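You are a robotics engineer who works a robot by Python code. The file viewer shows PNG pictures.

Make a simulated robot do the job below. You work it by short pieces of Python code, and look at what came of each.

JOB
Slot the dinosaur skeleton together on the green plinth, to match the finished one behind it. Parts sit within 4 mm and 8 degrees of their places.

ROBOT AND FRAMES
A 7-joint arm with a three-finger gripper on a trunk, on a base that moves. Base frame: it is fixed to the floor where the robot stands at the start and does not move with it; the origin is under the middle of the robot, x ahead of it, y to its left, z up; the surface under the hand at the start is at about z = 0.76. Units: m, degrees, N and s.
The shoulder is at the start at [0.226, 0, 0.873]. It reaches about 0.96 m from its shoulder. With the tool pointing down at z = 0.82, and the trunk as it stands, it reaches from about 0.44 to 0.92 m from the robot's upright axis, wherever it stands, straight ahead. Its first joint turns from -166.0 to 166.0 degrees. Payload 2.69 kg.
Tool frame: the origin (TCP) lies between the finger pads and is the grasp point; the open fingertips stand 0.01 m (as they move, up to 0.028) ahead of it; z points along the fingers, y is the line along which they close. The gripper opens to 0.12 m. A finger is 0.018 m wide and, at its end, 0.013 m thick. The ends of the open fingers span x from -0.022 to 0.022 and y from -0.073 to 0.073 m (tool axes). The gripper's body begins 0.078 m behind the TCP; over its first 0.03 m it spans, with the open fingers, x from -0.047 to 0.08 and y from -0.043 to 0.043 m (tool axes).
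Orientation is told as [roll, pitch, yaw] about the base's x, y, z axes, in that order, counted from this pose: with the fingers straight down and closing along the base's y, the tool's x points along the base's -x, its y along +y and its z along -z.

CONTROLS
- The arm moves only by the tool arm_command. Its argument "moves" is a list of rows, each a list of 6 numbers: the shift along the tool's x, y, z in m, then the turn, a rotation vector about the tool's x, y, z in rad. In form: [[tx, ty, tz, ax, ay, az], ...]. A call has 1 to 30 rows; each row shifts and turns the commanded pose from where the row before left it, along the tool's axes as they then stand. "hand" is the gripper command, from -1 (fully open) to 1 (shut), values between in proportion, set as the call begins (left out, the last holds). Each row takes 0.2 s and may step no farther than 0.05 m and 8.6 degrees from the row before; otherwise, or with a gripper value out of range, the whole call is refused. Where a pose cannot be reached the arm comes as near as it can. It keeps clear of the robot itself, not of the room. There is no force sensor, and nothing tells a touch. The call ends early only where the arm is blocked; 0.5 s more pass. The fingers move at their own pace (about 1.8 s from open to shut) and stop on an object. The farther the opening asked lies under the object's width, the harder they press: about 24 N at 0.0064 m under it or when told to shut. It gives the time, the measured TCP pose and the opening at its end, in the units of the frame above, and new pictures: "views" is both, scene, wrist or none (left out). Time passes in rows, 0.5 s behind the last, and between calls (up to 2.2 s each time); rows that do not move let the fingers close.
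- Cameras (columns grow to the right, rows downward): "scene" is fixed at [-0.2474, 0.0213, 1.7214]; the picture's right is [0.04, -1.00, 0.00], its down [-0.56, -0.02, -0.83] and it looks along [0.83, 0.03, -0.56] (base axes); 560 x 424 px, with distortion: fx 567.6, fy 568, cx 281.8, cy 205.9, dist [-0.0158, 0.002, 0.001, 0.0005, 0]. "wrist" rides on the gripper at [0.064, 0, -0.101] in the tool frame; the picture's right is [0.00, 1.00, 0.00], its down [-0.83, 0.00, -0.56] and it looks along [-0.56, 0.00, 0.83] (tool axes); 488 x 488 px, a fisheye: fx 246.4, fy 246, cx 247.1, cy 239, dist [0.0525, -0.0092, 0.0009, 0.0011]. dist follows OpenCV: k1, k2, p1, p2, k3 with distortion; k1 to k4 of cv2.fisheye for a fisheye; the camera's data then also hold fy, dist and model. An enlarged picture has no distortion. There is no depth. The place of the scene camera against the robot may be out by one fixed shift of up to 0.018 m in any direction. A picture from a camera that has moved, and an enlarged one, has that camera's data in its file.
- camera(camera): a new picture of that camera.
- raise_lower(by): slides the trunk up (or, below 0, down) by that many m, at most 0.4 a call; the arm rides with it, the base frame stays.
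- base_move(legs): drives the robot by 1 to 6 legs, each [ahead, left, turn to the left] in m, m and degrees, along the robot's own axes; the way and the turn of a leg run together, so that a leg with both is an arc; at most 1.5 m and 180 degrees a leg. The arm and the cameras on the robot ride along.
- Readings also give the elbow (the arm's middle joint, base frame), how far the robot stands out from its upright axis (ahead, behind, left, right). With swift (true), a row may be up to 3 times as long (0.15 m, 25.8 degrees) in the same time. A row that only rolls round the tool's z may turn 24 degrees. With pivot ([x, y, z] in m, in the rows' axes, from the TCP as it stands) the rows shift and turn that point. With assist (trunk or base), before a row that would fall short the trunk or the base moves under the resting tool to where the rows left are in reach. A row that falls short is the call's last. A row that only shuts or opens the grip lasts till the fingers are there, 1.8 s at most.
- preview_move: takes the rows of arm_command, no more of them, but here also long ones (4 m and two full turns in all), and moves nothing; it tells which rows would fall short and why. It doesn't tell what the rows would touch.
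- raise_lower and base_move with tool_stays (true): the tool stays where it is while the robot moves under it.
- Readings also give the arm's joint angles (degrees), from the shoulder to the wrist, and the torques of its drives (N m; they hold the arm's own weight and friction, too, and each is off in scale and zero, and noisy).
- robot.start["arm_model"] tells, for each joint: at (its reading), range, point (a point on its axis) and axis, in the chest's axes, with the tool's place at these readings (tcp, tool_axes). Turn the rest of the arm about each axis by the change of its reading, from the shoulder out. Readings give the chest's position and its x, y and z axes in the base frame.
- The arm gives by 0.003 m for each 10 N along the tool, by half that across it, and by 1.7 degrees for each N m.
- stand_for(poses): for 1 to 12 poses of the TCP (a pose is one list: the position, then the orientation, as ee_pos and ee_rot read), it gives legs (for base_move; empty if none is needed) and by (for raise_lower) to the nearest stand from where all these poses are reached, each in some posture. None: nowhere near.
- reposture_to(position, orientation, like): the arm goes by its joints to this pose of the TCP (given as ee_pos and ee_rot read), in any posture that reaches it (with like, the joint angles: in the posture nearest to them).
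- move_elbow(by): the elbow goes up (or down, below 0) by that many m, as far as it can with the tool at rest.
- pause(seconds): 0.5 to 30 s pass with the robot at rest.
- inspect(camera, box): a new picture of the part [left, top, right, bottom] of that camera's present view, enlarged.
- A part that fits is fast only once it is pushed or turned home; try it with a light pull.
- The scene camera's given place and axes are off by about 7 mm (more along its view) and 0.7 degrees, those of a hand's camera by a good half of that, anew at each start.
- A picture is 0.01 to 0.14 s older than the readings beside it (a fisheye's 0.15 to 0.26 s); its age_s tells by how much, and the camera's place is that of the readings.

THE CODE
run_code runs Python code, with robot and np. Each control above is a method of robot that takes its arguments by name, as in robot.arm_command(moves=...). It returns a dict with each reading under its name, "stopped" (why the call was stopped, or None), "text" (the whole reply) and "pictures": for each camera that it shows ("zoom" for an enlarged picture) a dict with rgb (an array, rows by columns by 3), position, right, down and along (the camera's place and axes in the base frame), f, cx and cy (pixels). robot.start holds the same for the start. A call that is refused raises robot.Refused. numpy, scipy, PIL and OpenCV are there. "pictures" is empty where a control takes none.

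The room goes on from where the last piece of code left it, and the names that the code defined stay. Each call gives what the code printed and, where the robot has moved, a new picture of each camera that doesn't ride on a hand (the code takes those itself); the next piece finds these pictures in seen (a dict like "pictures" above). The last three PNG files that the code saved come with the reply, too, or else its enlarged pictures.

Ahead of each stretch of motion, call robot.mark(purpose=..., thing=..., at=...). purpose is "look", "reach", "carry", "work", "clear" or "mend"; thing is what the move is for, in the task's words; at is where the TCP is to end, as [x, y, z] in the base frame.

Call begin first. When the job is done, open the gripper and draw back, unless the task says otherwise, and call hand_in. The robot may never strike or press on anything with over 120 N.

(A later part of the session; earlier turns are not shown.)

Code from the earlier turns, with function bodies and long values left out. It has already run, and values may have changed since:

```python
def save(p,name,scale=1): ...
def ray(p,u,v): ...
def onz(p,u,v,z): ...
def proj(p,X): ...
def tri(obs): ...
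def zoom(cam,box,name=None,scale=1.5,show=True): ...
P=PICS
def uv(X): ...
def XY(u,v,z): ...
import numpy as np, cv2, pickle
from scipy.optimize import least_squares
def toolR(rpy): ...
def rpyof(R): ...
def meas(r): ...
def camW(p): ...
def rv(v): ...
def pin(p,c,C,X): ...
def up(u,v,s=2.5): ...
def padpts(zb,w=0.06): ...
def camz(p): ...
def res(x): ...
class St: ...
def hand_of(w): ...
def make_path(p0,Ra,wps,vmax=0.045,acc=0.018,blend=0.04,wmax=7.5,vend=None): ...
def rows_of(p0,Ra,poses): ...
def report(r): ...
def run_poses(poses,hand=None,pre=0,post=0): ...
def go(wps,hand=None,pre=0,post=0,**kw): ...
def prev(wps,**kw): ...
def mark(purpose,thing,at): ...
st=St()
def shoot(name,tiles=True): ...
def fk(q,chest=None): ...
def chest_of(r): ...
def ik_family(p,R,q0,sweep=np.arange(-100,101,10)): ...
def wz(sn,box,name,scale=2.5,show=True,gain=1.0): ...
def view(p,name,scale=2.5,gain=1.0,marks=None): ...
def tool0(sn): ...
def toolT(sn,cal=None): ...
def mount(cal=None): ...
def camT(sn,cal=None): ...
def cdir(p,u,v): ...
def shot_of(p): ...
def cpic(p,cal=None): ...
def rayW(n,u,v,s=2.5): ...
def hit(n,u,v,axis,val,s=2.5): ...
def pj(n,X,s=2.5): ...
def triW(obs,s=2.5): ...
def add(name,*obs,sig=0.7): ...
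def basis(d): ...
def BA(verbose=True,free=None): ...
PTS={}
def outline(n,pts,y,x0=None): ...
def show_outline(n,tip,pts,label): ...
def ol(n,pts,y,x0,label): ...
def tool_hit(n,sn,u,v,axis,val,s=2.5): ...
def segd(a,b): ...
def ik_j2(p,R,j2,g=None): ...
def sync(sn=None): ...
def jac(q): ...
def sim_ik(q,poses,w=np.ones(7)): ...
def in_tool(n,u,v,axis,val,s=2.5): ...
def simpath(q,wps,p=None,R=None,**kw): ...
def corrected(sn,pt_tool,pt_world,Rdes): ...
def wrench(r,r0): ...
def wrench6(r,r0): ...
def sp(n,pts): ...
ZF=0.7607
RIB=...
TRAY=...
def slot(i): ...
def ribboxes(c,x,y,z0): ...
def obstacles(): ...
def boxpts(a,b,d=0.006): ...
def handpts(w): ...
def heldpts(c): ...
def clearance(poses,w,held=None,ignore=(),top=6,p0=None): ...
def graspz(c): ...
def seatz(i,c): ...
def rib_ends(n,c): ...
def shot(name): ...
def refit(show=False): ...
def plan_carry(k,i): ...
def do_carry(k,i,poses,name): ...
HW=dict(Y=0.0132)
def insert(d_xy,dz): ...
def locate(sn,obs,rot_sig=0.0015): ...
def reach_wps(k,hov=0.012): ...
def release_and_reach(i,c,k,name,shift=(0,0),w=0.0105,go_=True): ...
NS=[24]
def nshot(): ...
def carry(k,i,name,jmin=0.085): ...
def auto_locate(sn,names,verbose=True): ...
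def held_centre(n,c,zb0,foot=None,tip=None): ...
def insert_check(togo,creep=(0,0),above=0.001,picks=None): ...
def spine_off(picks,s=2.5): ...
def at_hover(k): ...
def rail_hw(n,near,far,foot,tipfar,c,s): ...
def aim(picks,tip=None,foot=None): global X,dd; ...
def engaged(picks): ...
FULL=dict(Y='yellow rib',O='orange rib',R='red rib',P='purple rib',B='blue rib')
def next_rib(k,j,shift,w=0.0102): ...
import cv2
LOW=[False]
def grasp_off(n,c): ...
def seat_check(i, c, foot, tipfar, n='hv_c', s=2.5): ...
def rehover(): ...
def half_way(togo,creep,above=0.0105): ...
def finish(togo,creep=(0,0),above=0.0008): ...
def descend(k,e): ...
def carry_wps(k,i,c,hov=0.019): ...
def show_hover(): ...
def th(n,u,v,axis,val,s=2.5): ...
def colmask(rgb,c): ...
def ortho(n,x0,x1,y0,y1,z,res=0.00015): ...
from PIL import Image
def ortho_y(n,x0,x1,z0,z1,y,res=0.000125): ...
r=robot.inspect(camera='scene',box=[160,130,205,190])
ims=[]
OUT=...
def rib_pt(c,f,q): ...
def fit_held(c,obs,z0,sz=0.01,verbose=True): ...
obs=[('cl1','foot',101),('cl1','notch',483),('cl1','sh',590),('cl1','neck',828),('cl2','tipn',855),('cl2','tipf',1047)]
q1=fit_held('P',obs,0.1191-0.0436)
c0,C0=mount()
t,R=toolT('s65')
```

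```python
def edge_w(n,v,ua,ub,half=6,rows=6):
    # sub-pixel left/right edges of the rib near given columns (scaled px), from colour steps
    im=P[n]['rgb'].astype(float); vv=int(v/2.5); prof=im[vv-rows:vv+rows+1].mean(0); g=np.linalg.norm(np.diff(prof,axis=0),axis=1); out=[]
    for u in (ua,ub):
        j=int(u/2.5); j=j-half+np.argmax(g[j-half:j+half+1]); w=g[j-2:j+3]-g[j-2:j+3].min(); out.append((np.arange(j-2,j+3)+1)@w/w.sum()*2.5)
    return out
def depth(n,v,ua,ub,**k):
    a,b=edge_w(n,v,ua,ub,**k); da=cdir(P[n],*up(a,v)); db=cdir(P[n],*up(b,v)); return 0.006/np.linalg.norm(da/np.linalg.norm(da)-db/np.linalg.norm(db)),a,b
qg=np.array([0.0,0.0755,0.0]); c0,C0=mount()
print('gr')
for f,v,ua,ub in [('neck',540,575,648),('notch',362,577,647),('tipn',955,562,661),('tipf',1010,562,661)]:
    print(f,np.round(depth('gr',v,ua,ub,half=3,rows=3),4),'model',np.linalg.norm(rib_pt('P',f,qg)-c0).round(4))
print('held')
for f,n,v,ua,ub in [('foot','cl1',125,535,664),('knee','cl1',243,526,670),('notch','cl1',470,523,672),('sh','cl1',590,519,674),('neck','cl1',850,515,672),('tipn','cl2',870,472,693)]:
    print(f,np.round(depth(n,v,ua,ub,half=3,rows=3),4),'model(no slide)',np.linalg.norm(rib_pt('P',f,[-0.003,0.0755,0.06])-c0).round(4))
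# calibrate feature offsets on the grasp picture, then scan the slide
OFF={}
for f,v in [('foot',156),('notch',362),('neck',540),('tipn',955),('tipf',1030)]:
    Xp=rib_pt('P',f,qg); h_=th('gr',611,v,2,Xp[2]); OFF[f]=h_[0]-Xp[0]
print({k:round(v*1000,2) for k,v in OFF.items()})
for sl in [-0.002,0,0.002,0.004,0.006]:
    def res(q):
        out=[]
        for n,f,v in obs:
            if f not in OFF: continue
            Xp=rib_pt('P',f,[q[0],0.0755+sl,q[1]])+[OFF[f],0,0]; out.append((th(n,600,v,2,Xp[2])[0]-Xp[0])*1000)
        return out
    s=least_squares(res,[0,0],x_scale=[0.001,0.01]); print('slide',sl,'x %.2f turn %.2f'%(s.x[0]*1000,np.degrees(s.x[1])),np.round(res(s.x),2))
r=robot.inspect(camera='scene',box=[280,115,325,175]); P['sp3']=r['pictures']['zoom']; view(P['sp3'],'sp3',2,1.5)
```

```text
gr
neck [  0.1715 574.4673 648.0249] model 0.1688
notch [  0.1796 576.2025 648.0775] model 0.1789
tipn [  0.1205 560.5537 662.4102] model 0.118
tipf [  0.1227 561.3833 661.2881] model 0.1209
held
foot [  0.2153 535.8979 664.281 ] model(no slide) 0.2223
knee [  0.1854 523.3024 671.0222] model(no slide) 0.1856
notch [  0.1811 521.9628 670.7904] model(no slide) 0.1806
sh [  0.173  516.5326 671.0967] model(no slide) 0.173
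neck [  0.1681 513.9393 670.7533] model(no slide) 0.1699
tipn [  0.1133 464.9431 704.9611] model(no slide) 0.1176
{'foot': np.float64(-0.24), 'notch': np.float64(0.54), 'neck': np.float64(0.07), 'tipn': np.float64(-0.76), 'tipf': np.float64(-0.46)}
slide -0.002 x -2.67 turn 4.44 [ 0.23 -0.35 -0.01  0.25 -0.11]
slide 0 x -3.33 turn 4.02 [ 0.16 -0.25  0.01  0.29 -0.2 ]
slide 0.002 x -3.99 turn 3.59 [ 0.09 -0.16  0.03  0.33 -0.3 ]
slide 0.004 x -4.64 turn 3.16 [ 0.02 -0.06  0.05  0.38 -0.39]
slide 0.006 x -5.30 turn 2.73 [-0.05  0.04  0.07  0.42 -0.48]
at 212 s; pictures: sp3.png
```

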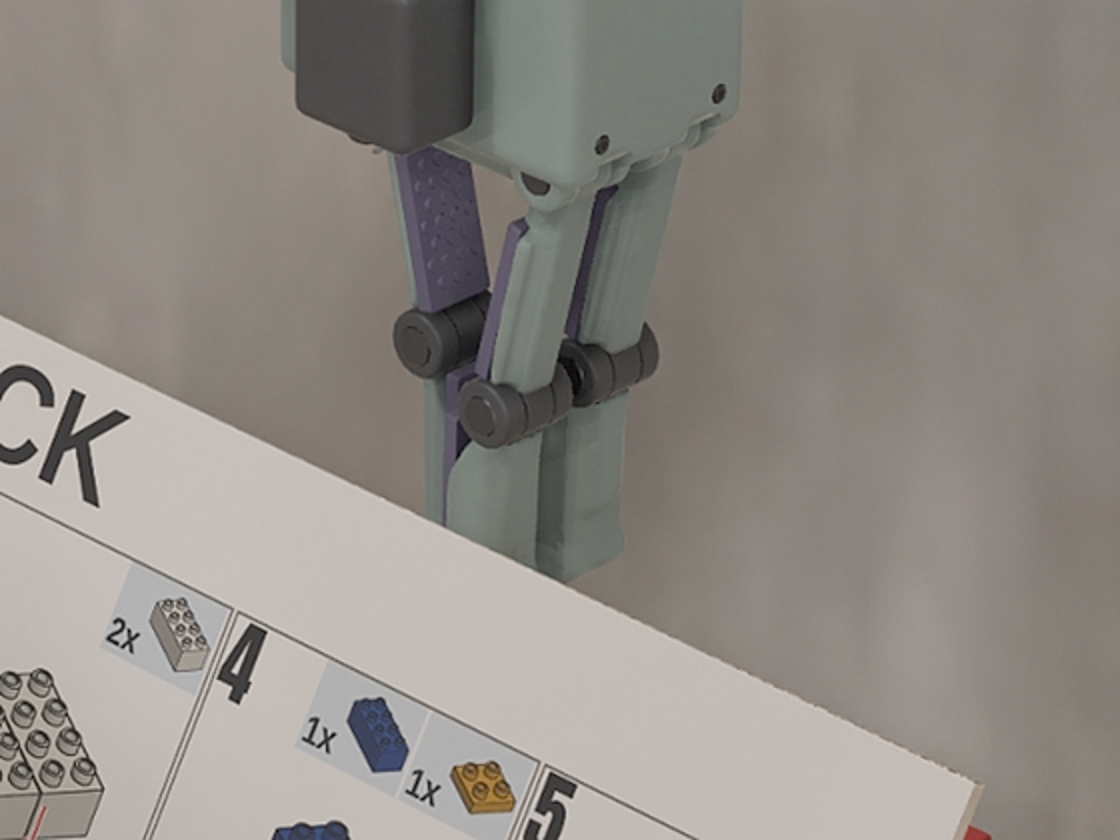

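```python
from scipy.spatial.transform import Rotation as Rot
def held_fit(n,c,feat,zslot,s=2.5):
    # feat: {name:(u,v)}; the slot's depth in the tool frame is held fixed
    def res(q):
        out=[]
        for f,(u,v) in feat.items():
            Xp=rib_pt(c,f,[q[0],zslot,q[1]])+[OFF.get(f,0),0,0]; out.append((th(n,u,v,2,Xp[2],s)[0]-Xp[0])*1000)
        return out
    so=least_squares(res,[0,0],x_scale=[0.001,0.01]); q=np.array([so.x[0],zslot,so.x[1]])
    ys=[(rib_pt(c,f,q)[2],th(n,u,v,2,rib_pt(c,f,q)[2],s)[1]) for f,(u,v) in feat.items()]; y=np.polyval(np.polyfit(*zip(*ys),1),zslot)
    print('held: x %.2f y %.2f turn %.2f'%(q[0]*1000,y*1000,np.degrees(q[2])),np.round(res(so.x),2)); return np.array([q[0],y,zslot]),q[2]
X,al=held_fit('hv_c','P',{'foot':(605,313),'notch':(605,462),'neck':(604,605),'tipn':(598,902),'tipf':(598,975)},0.0755)
dd=spine_off([('hv_c',8,((777,521),(831,521))),('hv_c',7,((971,522),(1028,522)))])
t,R=toolT('s65'); Xw=t+R@X; goal=slot(9)+dd+[-0.0003,0,0]; print('rib slot now',Xw,'goal',goal,(goal-Xw)*1000)
R2=st.R@Rot.from_rotvec([0,al,0]).as_matrix(); Xc=st.p+st.R@X; d=goal-Xw
def pose_at(f,dz): 
    Rk=st.R@Rot.from_rotvec([0,al*f,0]).as_matrix(); return (Xc+[d[0]*f,d[1]*f,-dz]-Rk@X,Rk)
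poses=[pose_at(0.35,0.0005),pose_at(0.8,0.002),pose_at(1,0.0035),pose_at(1,0.004)]
print([np.round(p[0],4) for p in poses],rpyof(poses[-1][1]))
r0=st.r; r=run_poses(poses,post=1); print('force',wrench(r,r0).round(1)); rehover()
```

```text
held: x -3.22 y -0.04 turn 3.97 [ 0.07  0.05 -0.19  0.3  -0.23]
slot 8 d [-0.77  0.74] w 6.1
slot 7 d [-0.54  0.83] w 6.4
rib slot now [0.8677 0.8817 0.8684] goal [0.8692 0.8813 0.8499] [  1.5079  -0.4578 -18.4789]
[array([0.8688, 0.8803, 0.9442]), array([0.8672, 0.8801, 0.9427]), array([0.8664, 0.88  , 0.9411]), array([0.8664, 0.88  , 0.9406])] [   0.        3.9666 -179.83  ]
t 213.5 meas [0.8672 0.8816 0.9425] [   0.1    3.7 -179.8] | cmd [0.8664 0.88   0.9406] [   0.      3.97 -179.83] | grip 0.0062 stopped None
   q [-37.6, 110.0, 85.4, 94.0, 72.9, 90.9, -59.4] elbow [0.641 1.174 1.149] trunk [-0.599, 0.014] tau [-0.17, 16.6, -10.74, -3.85, 0.11, -0.01, 0.09]
   EXTRA {"joints allow a turn about the tool's z of": [230.0, -110.0]}
force [-0.4  0.6  0.5]
s66 n [48  0 24 24] d [-0.6  -0.14 -1.83] [-0.02 -0.01 -0.04] rms 0.29 -> [0.8673 0.8814 0.941 ] [   0.17    3.63 -179.7 ]
err [0.8982 1.3932 0.3734]
at 214 s; pictures: scene, hv_c.png
```

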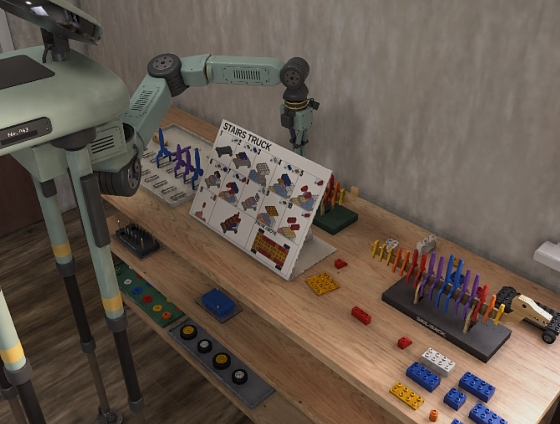

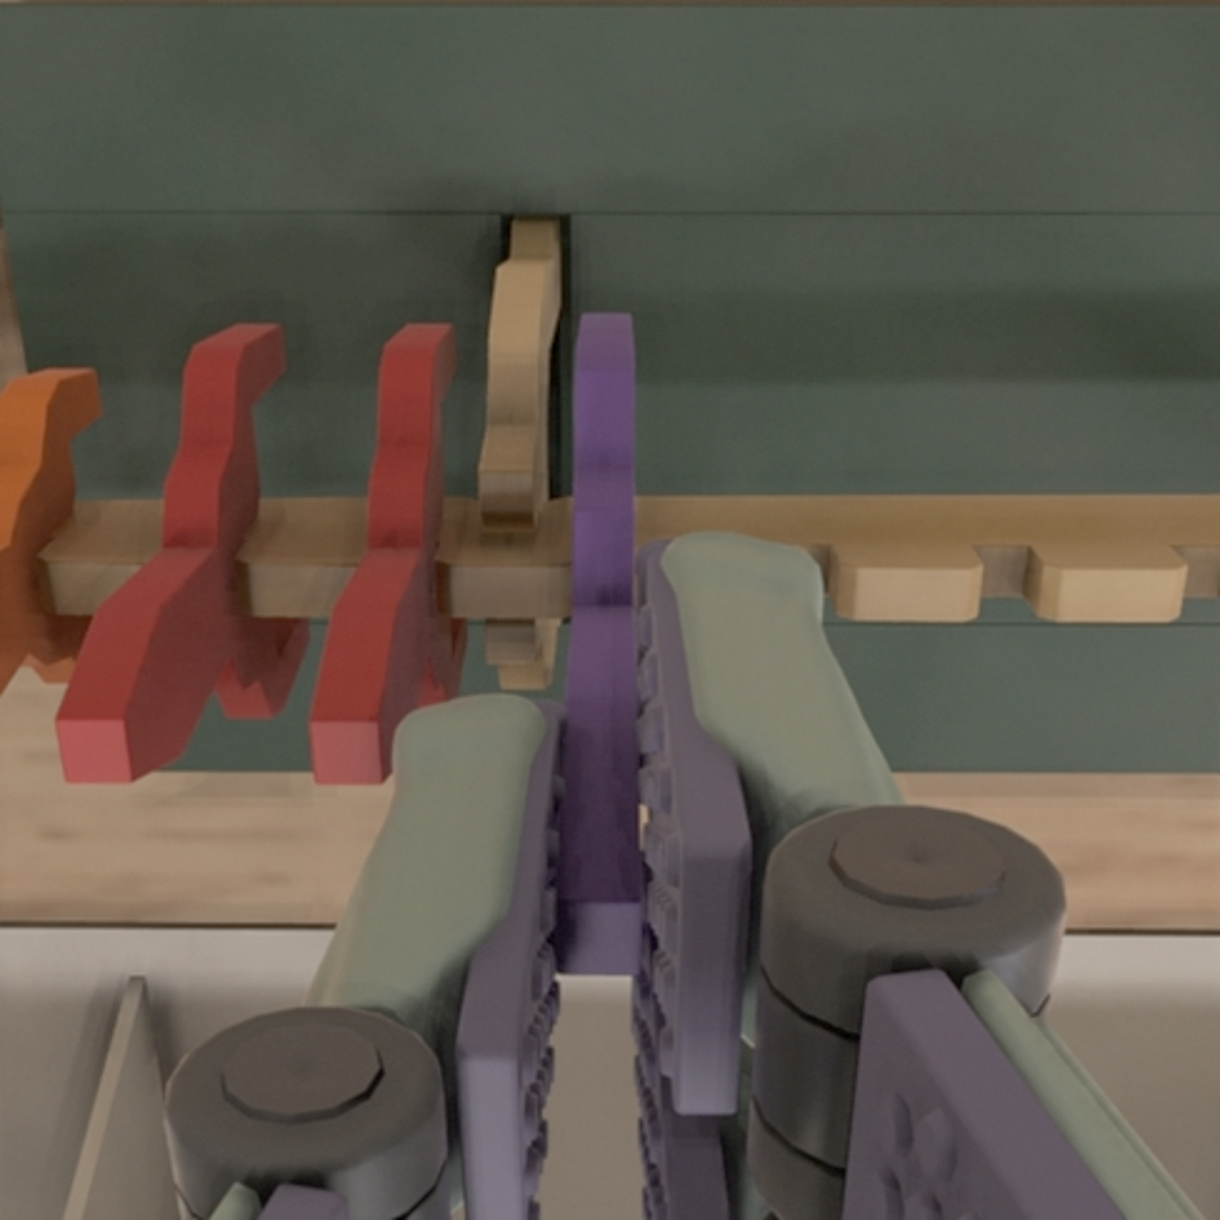

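```python
def aim2(picks,xb=0.0003):
    global dd
    i,c=st.job; t,R=toolT('s%d'%NS[0]); dd=spine_off(picks); togo=slot(i)+dd-[xb,0,0]-t-R@X
    print('to go',(togo*1000).round(2),'hover err',((t-st.p)*1000).round(2)); return togo
togo=aim2([('hv_c',7,((974,545),(1032,545)))])
if np.abs(togo[:2]).max()<0.0015: finish(togo,creep=(-0.0001,0),above=0.0005)
```

```text
slot 7 d [-0.35  0.18] w 6.5
to go [  0.61  -0.57 -15.56] hover err [0.9  1.39 0.37]
t 214.6 meas [0.8685 0.88   0.927 ] [   0.1    3.9 -179.8] | cmd [0.8671 0.8795 0.9256] [   0.      3.97 -179.83] | grip 0.0062 stopped None
   q [-37.4, 109.0, 86.6, 94.8, 74.1, 89.5, -60.0] elbow [0.646 1.175 1.141] trunk [-0.599, 0.014] tau [-0.13, 16.52, -10.65, -3.58, 0.1, -0.05, 0.03]
   EXTRA {"joints allow a turn about the tool's z of": [230.0, -110.0]}
force [0.4 0.1 0.2]
s67 n [37  0 24 34] d [-0.08  0.39  0.6 ] [-0.02  0.   -0.07] rms 0.3 -> [0.8689 0.8803 0.9273] [   0.14    3.86 -179.71]
rib against the slot as it stood (mm) [ 1.25 -0.56  1.83] cmd err [1.74 0.79 1.69]
at 215 s; pictures: scene, in_c.png
```

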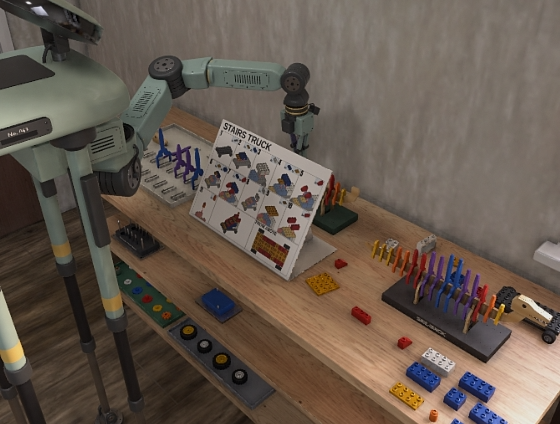

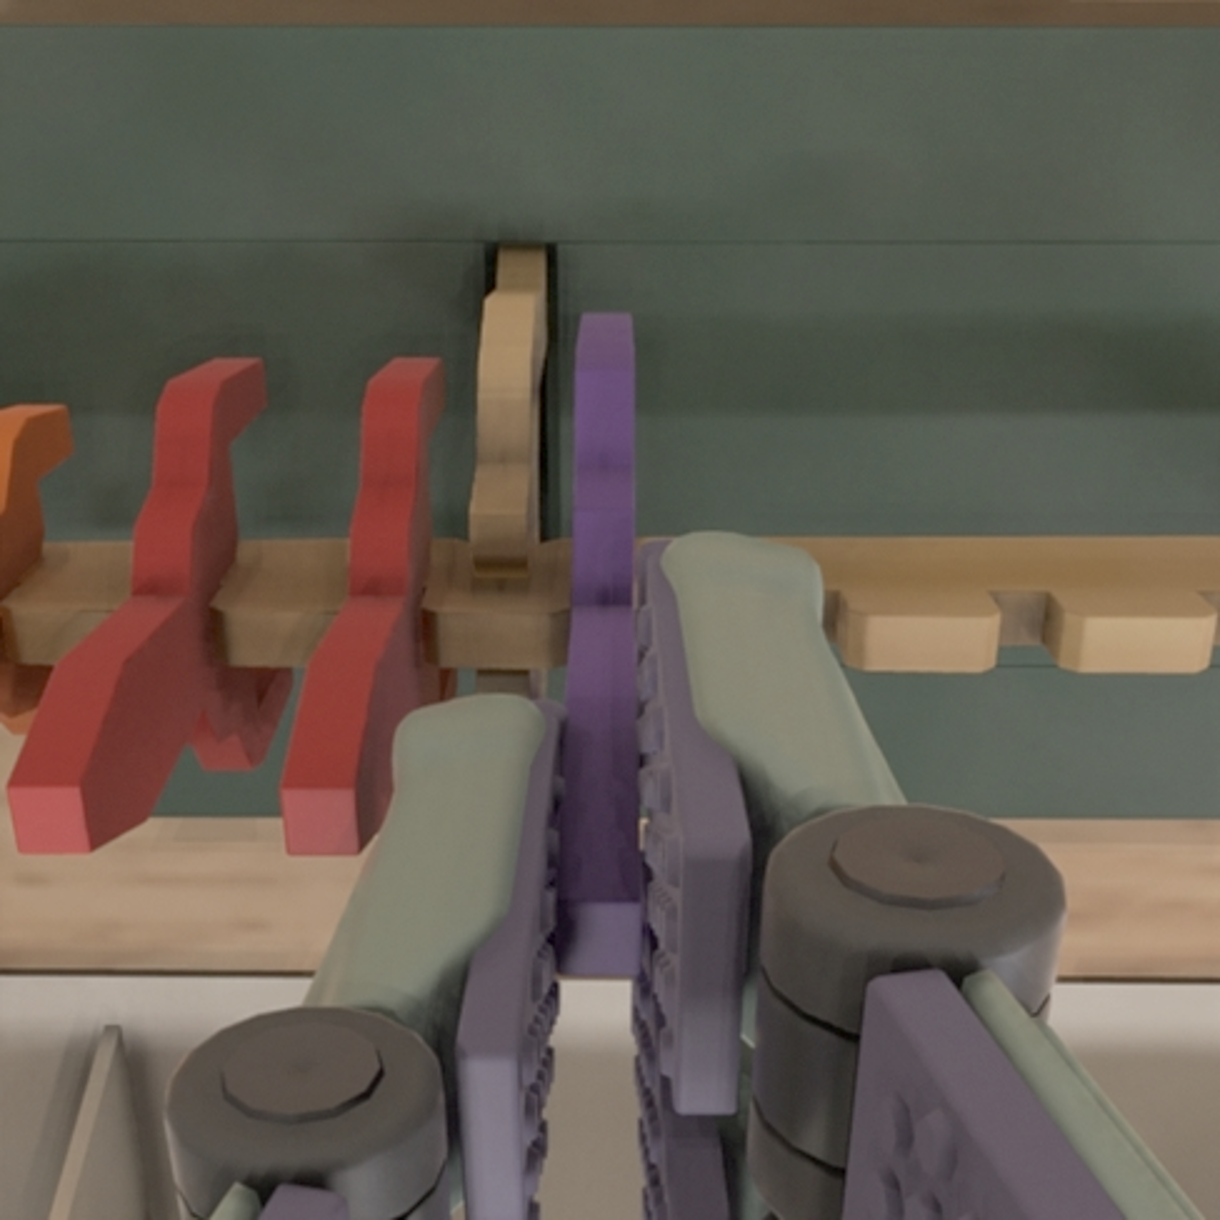

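```python
engaged([('in_c',7,((990,591),(1052,591)))])
RIB['P']['g']=0.031; RIB['B']['g']=0.036; RIB['P']['s']=0.0436; RIB['B']['s']=0.0494; HW['B']=0.0273
def grasp_off(n,c):
    t,R=toolT(shot_of(P[n])); (ua,va),_=rib_ends(n,c); LOW[0]=c in 'YO'
    try: _,(ub,vb)=rib_ends(n,c)
    finally: LOW[0]=False
    c0,C0=mount(); o=t+R@c0
    def h(u,v,z): dd=R@C0@cdir(P[n],u,v); return o+dd*(z-o[2])/dd[2]
    tip=h(ub,vb,ZF+RIB[c]['h'])+[0.00325,0,0]; ft=h(ua,va,ZF)
    print('rib tip world',tip.round(4),'foot hw',((ft-tip)*1000).round(1)[:2],'px',np.round((np.array([ua,va,ub,vb])+.5)*2.5))
    e=R.T@(tip-t); print('  in tool',(e*1000).round(2)); return tip,e
next_rib('b2',8,(0,-0.0008),w=0.0105)
view(P['gr'],'gr',2.5,1.3)
```

```text
slot 7 d [ 0.41 -0.23] w 6.5
rib - spine now [ 0.19 -0.15  1.83]
clear(mm,row/16): hand-rib10 3@0, hand-b2 12@18, hand-rib11 25@0, hand-b1 30@18, hand-spine 35@0
t 215.7 meas [0.868  0.8805 0.9258] [   0.1    3.9 -179.8] | cmd [0.8671 0.8787 0.9256] [   0.      3.97 -179.83] | grip 0.0109 stopped None
   q [-37.4, 109.0, 86.7, 94.9, 74.2, 89.5, -60.0] elbow [0.646 1.175 1.141] trunk [-0.599, 0.014] tau [-0.55, 16.09, -10.78, -3.89, 0.28, -0.16, 0.04]
   EXTRA {"joints allow a turn about the tool's z of": [230.0, -110.0]}
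t 219.2 meas [0.704  1.2556 0.9163] [   0.1    0.2 -179.5] | cmd [0.7017 1.2541 0.9162] [   0.      0.   -179.55] | grip 0.0109 stopped None
   q [-95.5, 103.4, 78.6, 113.1, 73.2, 94.8, -21.7] elbow [0.357 1.355 1.112] trunk [-0.599, 0.014] tau [-0.28, 14.55, -10.72, -3.43, 0.07, 0.04, -0.01]
   EXTRA {"joints allow a turn about the tool's z of": [190.0, -80.0]}
refit [0.12 0.11 0.06] [-0.02  0.02  0.01] last res [ 2.67  1.44  0.63 -0.07 -0.13  0.17]
rib tip world [0.705  1.2532 0.8762] foot hw [19.9 -0.2] px [629. 280. 632. 890.]
  in tool [ 0.39  2.4  40.69]
t 220.4 meas [0.7028 1.2517 0.8717] [   0.1    0.2 -179.5] | cmd [0.7022 1.2518 0.8706] [   0.02   -0.02 -179.54] | grip 0.019 stopped None
   q [-95.5, 100.5, 83.3, 115.7, 77.7, 91.3, -23.0] elbow [0.356 1.355 1.094] trunk [-0.599, 0.014] tau [-0.11, 13.71, -10.44, -2.37, 0.13, -0.08, -0.02]
   EXTRA {"joints allow a turn about the tool's z of": [190.0, -130.0]}
rib tip world [0.7072 1.2541 0.8762] foot hw [15.4  0.6] px [ 582.  230.  565. 1060.]
  in tool [ 3.77 -1.68 -4.82]
t 221.0 meas [0.7069 1.2543 0.8711] [   0.1    0.2 -179.5] | cmd [0.706  1.2535 0.8706] [   0.02   -0.02 -179.54] | grip 0.019 stopped None
   q [-94.9, 100.4, 83.6, 114.9, 77.9, 91.2, -22.7] elbow [0.36  1.356 1.088] trunk [-0.599, 0.014] tau [0.1, 14.3, -10.61, -2.63, 0.08, -0.01, 0.07]
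   EXTRA {"joints allow a turn about the tool's z of": [190.0, -130.0]}
rib tip world [0.7084 1.2552 0.8762] foot hw [15.3  0.5] px [ 595.  265.  585. 1115.]
  in tool [ 0.68 -0.59 -5.68]
refit [0.06 0.04 0.02] [ 0. -0. -0.] last res [ 1.69  1.11 -0.07 -0.04 -0.08  0.16]
zb 0.10985176724185008
clear(mm,row/22): part-spine 0@18, hand-rib9 3@19, part-rib9 11@16, hand-b1 24@0, hand-rib10 25@24, part-legs 27@19
n 19 end q [-33. 114.  92.  89.  66.  89. -57.] j2 range 101.0 122.0 j6 max 104.0 card min 0.146 at 18
t 226.7 meas [0.8702 0.8601 0.9369] [   0.1    0.2 -179.6] | cmd [0.8702 0.8585 0.9365] [   0.      0.   -179.83] | grip 0.006 stopped None
   q [-32.6, 108.7, 86.8, 88.9, 71.3, 93.3, -59.3] elbow [0.658 1.15  1.141] trunk [-0.599, 0.014] tau [-0.11, 16.79, -10.38, -3.68, 0.13, -0.05, 0.02]
   EXTRA {"joints allow a turn about the tool's z of": [230.0, -120.0]}
s71 n [41  1 25 36] d [-0.66 -0.64 -0.43] [-0.04 -0.02  0.04] rms 0.21 -> [0.8705 0.8592 0.9357] [   0.09    0.13 -179.41]
err [ 0.2891  0.6687 -0.7975]
at 227 s; pictures: scene, hv_w.png, hv_c.png, gr.png
```

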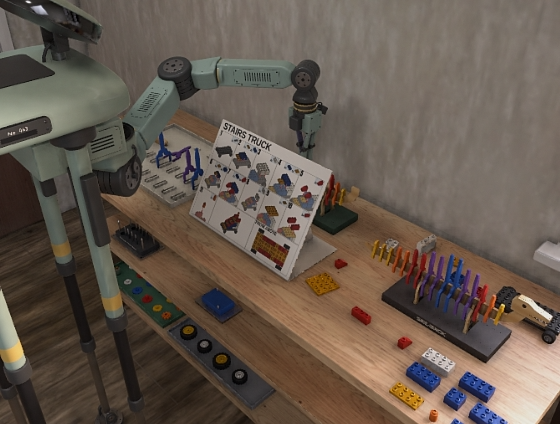

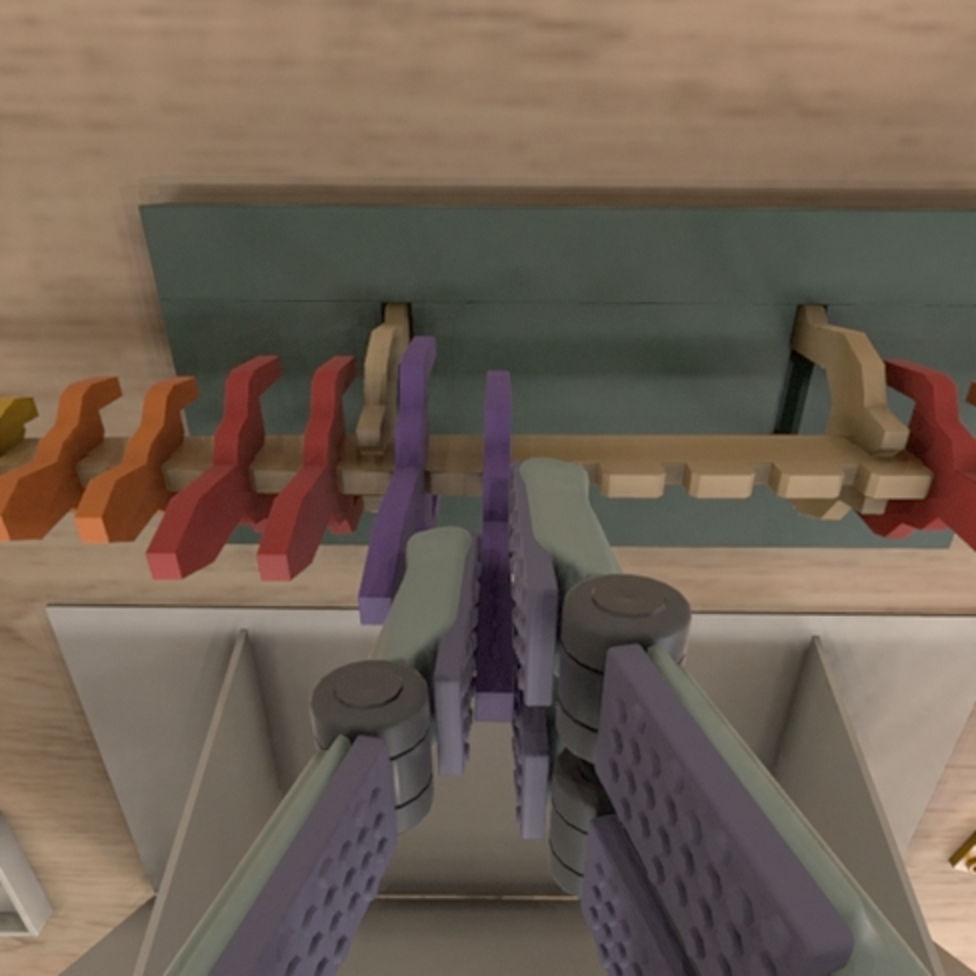

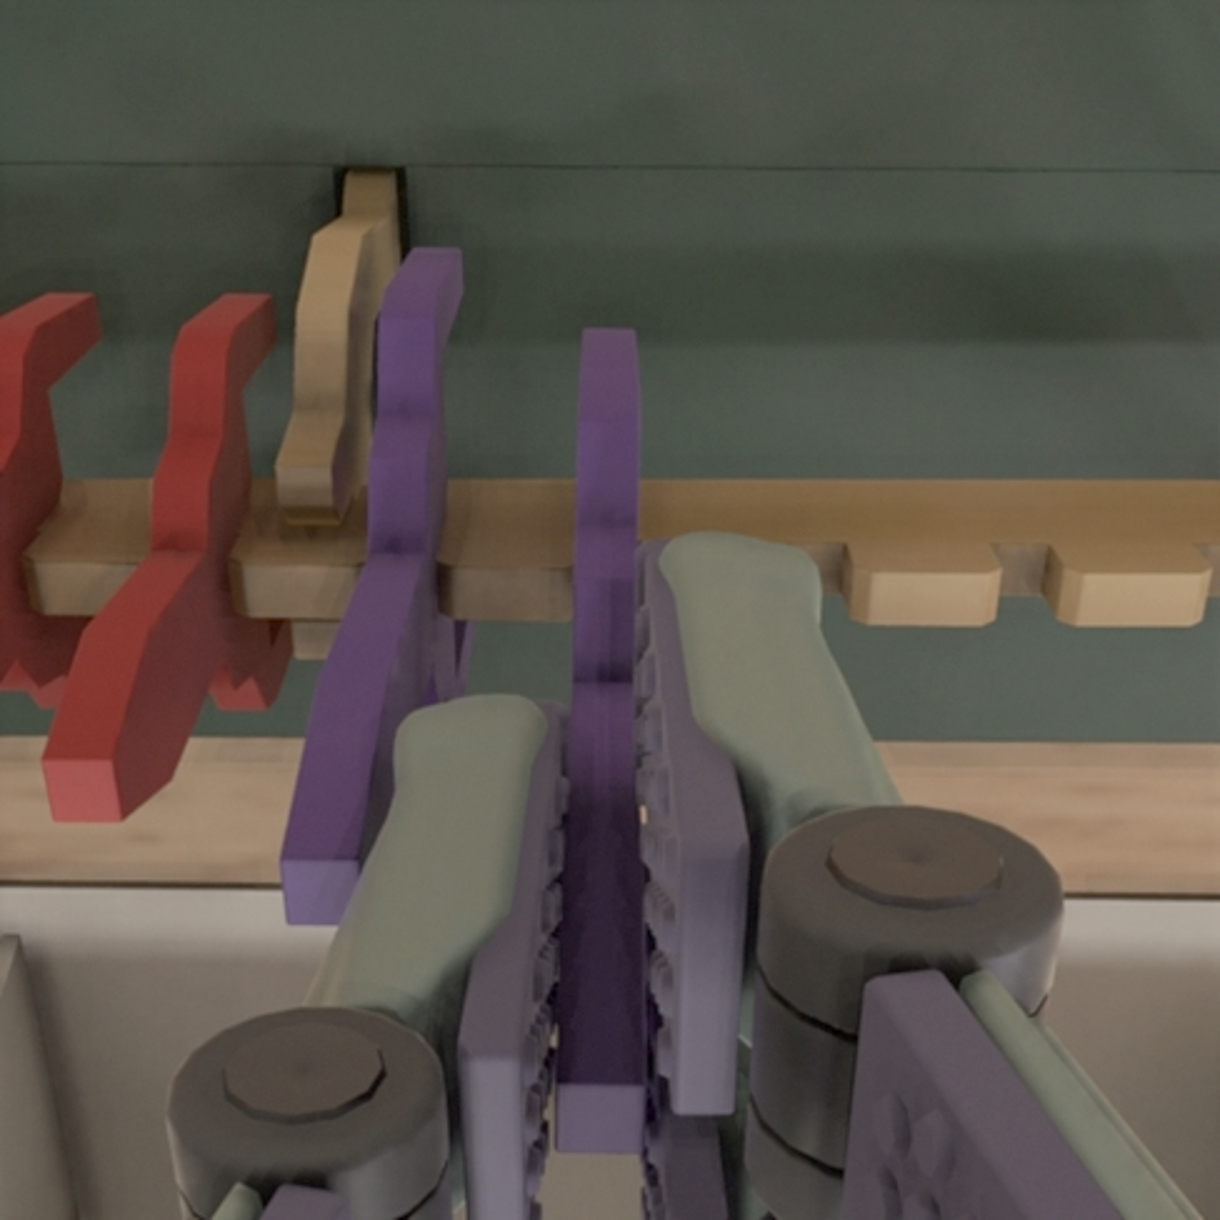

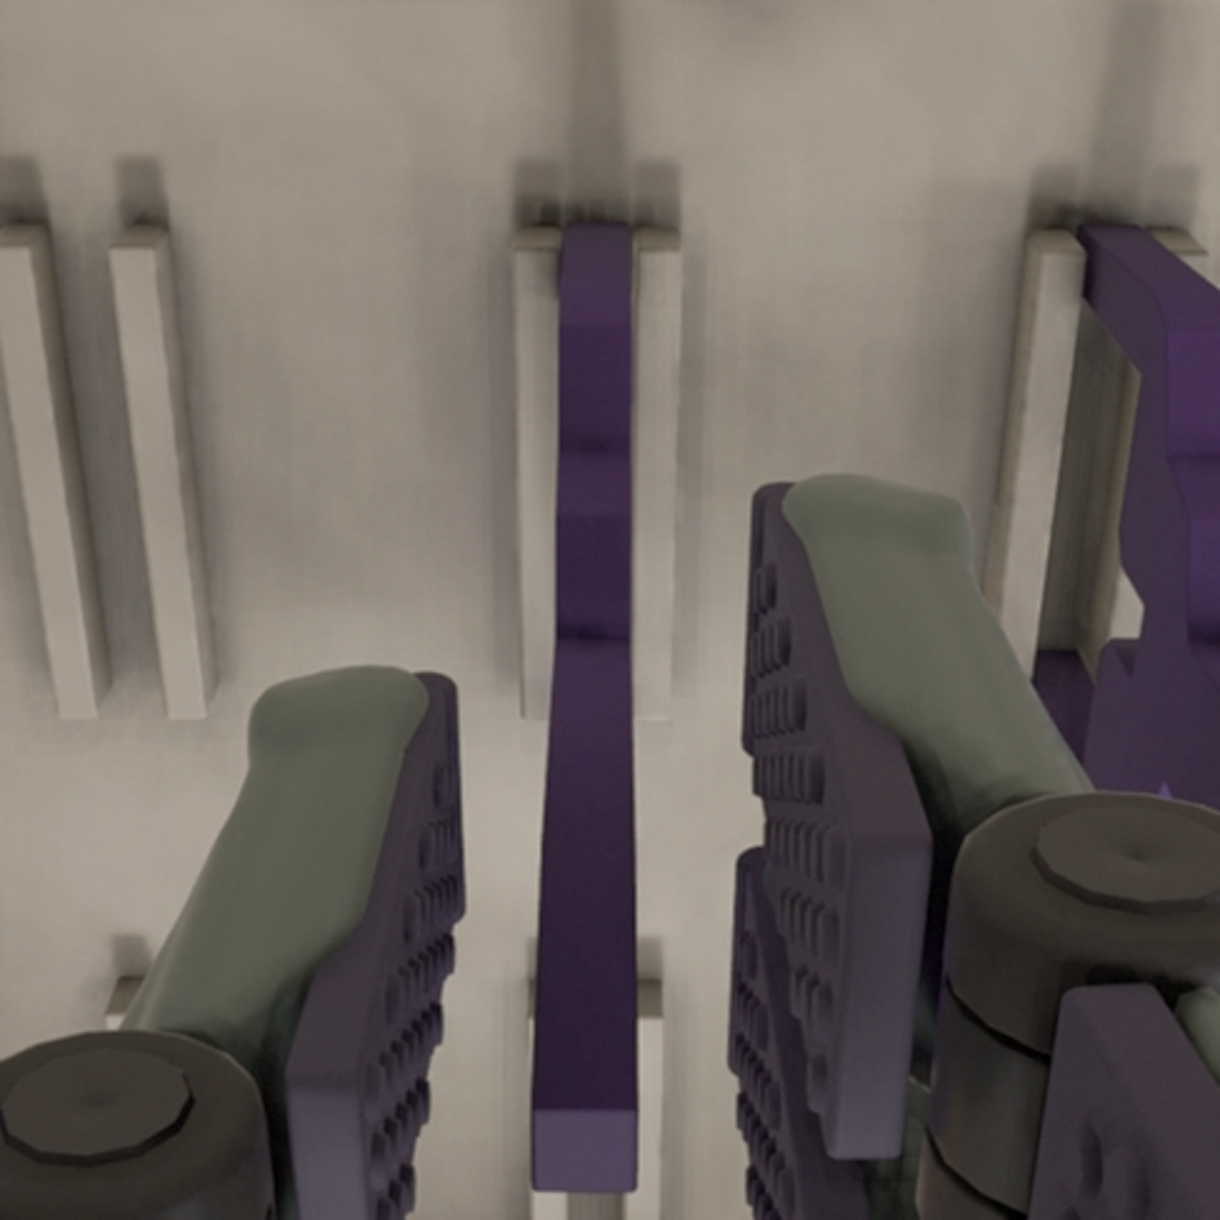

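```python
print(held_fit('gr','P',{'foot':(596,226),'notch':(595,450),'neck':(594,636),'tipn':(585,1110),'tipf':(585,1192)},st.zb-0.0436))
X,al=held_fit('hv_c','P',{'foot':(609,329),'notch':(607,526),'neck':(603,683),'tipn':(600,1086),'tipf':(600,1151)},st.zb-0.0436)
togo=aim2([('hv_c',6,((991,544),(1051,544)))])
seat_check(9,'P',(436,249),(322,925)); seat_check(10,'R',(249,294),(87,821))
print(hit('hv_c',360,862,2,0.9216,2.5),hit('hv_c',283,862,2,0.9216,2.5))
rail_hw('gr',(657,248),(652,718),(596,226),(585,1192),'P',2.5)
```

```text
held: x -4.15 y -0.71 turn 0.23 [-0.08  0.02  0.16  0.18 -0.28]
(array([-0.0042, -0.0007,  0.0653]), np.float64(0.003992760717903027))
held: x -5.77 y 0.23 turn -0.18 [ 0.17 -0.19 -0.11  0.2  -0.08]
slot 6 d [-0.33 -0.47] w 6.5
to go [  4.69  -0.75 -19.84] hover err [ 0.29  0.67 -0.8 ]
rib 9 foot [-0.7 -0.4] tip [-0.4 -0.3] (if seated)
rib 10 foot [-0.4 -0.3] tip [-0.3 -0.4] (if seated)
[0.8719 0.877  0.9216] [0.8718 0.8827 0.9216]
P floor 0.7602 hw 24.06 tip -3.73
at 227 s; pictures: none, as the robot has not moved
```

```python
insert_check(togo,creep=(0.0002,0.0002),above=0.0002)
view(P['in_c'],'in_c',2.5,1.5)
```

```text
t 228.2 meas [0.8746 0.8575 0.9175] [   0.1    0.2 -179.5] | cmd [0.8747 0.8576 0.9169] [   0.      0.   -179.83] | grip 0.006 stopped None
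   q [-32.2, 106.7, 87.7, 89.1, 73.5, 92.4, -59.6] elbow [0.663 1.147 1.126] trunk [-0.599, 0.014] tau [-0.36, 17.15, -10.3, -3.34, 0.06, 0.02, 0.07]
   EXTRA {"joints allow a turn about the tool's z of": [230.0, -120.0]}
force [ 1.1 -0.7 -0.6]
s72 n [24  0 26 44] d [-0.08  0.7   1.11] [ 0.    0.01 -0.02] rms 0.39 -> [0.8747 0.8583 0.9178] [   0.06    0.14 -179.44]
rib against the slot as it stood (mm) [-0.52 -0.12  1.96] cmd err [-0.04  0.71  0.96]
at 228 s; pictures: scene, in_c.png
```

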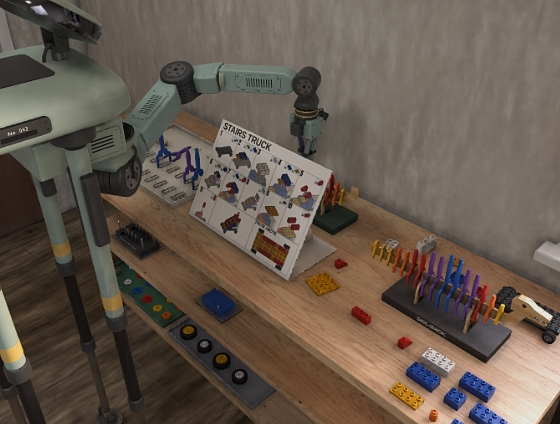

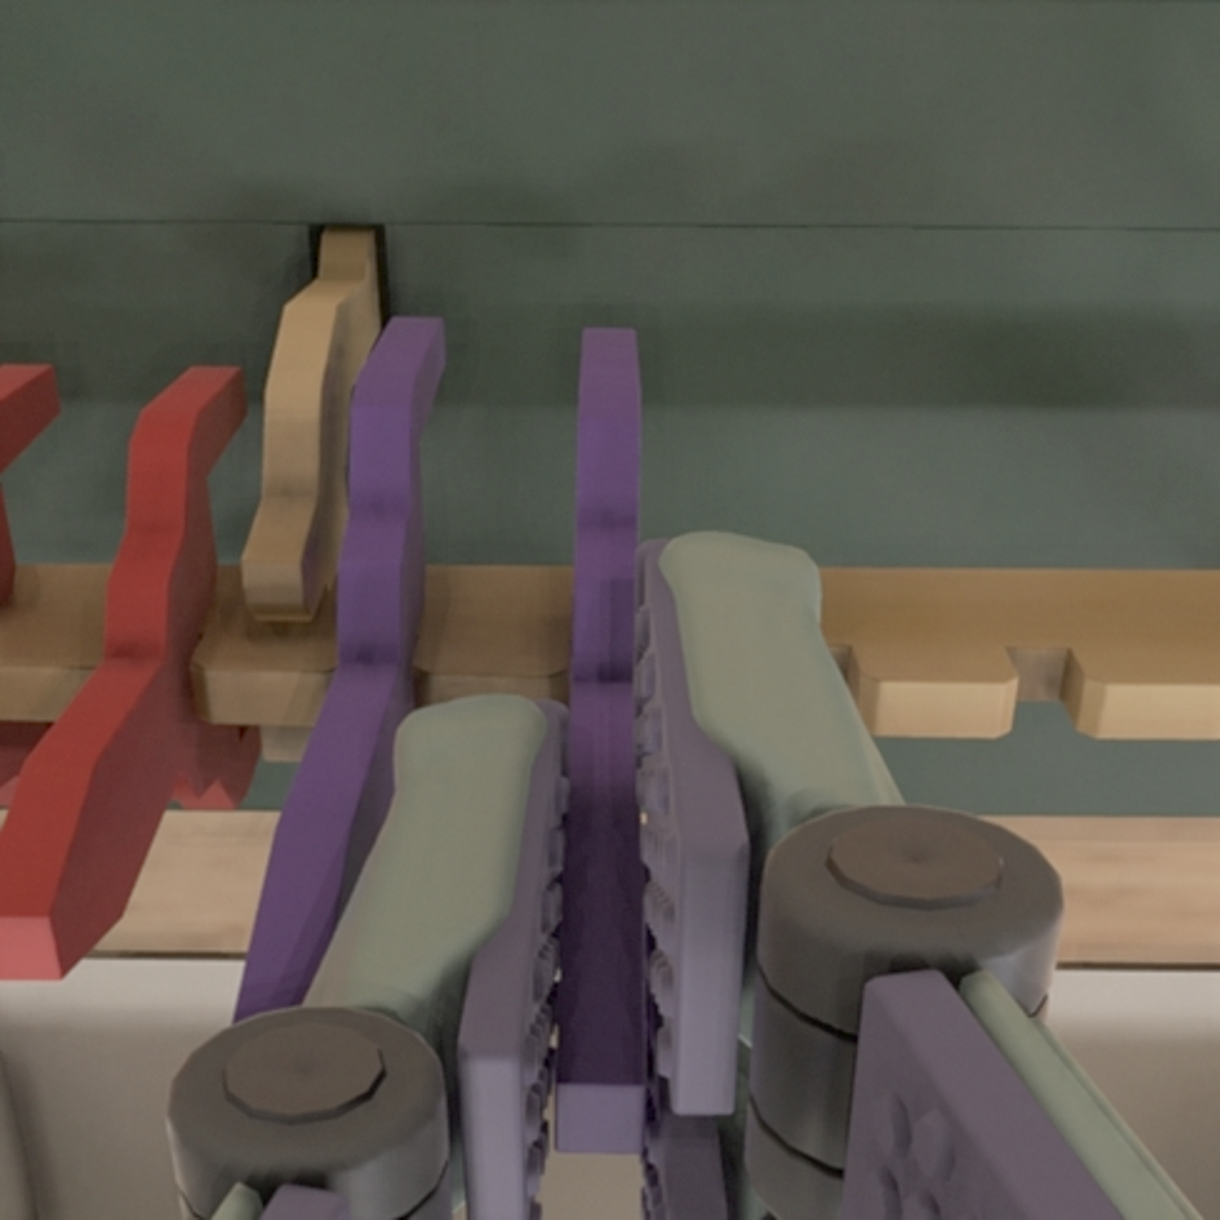

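```python
engaged([('in_c',6,((1006,647),(1072,647)))])
def go_hover(k,shift,w=0.0102):
    i,c=st.job
    if release_and_reach(i,c,k,(FULL[c],FULL[TRAY[k]]),shift=shift,w=w) is None: return
    e=at_hover(k); view(P['th'],'th',2.5,1.3); return e
e=go_hover('b4',(0,-0.0014))
sn='s%d'%NS[0]; wz(sn,[170,20,310,180],'fa1',show=False); view(P['fa1'],'fa1',2.5,1.3)
```

```text
slot 6 d [-0.72 -0.24] w 6.6
rib - spine now [-0.43 -0.35  1.96]
clear(mm,row/18): hand-rib9 2@2, hand-b4 12@20, hand-rib10 25@0, hand-spine 27@0, hand-wall 33@0
t 229.2 meas [0.874  0.8552 0.9166] [   0.1    0.1 -179.8] | cmd [0.8747 0.8562 0.9169] [   0.      0.   -179.83] | grip 0.0101 stopped None
   q [-32.0, 106.6, 87.7, 88.9, 73.5, 92.4, -59.4] elbow [0.662 1.148 1.127] trunk [-0.599, 0.014] tau [-0.27, 18.12, -10.3, -3.47, 0.1, -0.01, -0.01]
   EXTRA {"joints allow a turn about the tool's z of": [230.0, -120.0]}
t 233.1 meas [0.701  1.353  0.9374] [   0.1    0.1 -179.8] | cmd [0.701  1.3521 0.9382] [   0.      0.   -179.55] | grip 0.0101 stopped None
   q [-97.5, 102.5, 78.7, 99.3, 75.6, 98.8, -5.9] elbow [0.345 1.357 1.108] trunk [-0.599, 0.014] tau [0.23, 16.07, -10.95, -2.65, 0.12, 0.02, -0.05]
   EXTRA {"joints allow a turn about the tool's z of": [180.0, -100.0]}
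refit [-0.01  0.06 -0.05] [-0.01 -0.    0.  ] last res [-0.05  1.51 -1.67 -0.04 -0.04 -0.12]
rib tip world [0.7021 1.3511 0.8982] foot hw [24.   0.1] px [627. 208. 634. 895.]
  in tool [ 1.14  2.52 38.28]
at 233 s; pictures: scene, th.png, fa1.png
```

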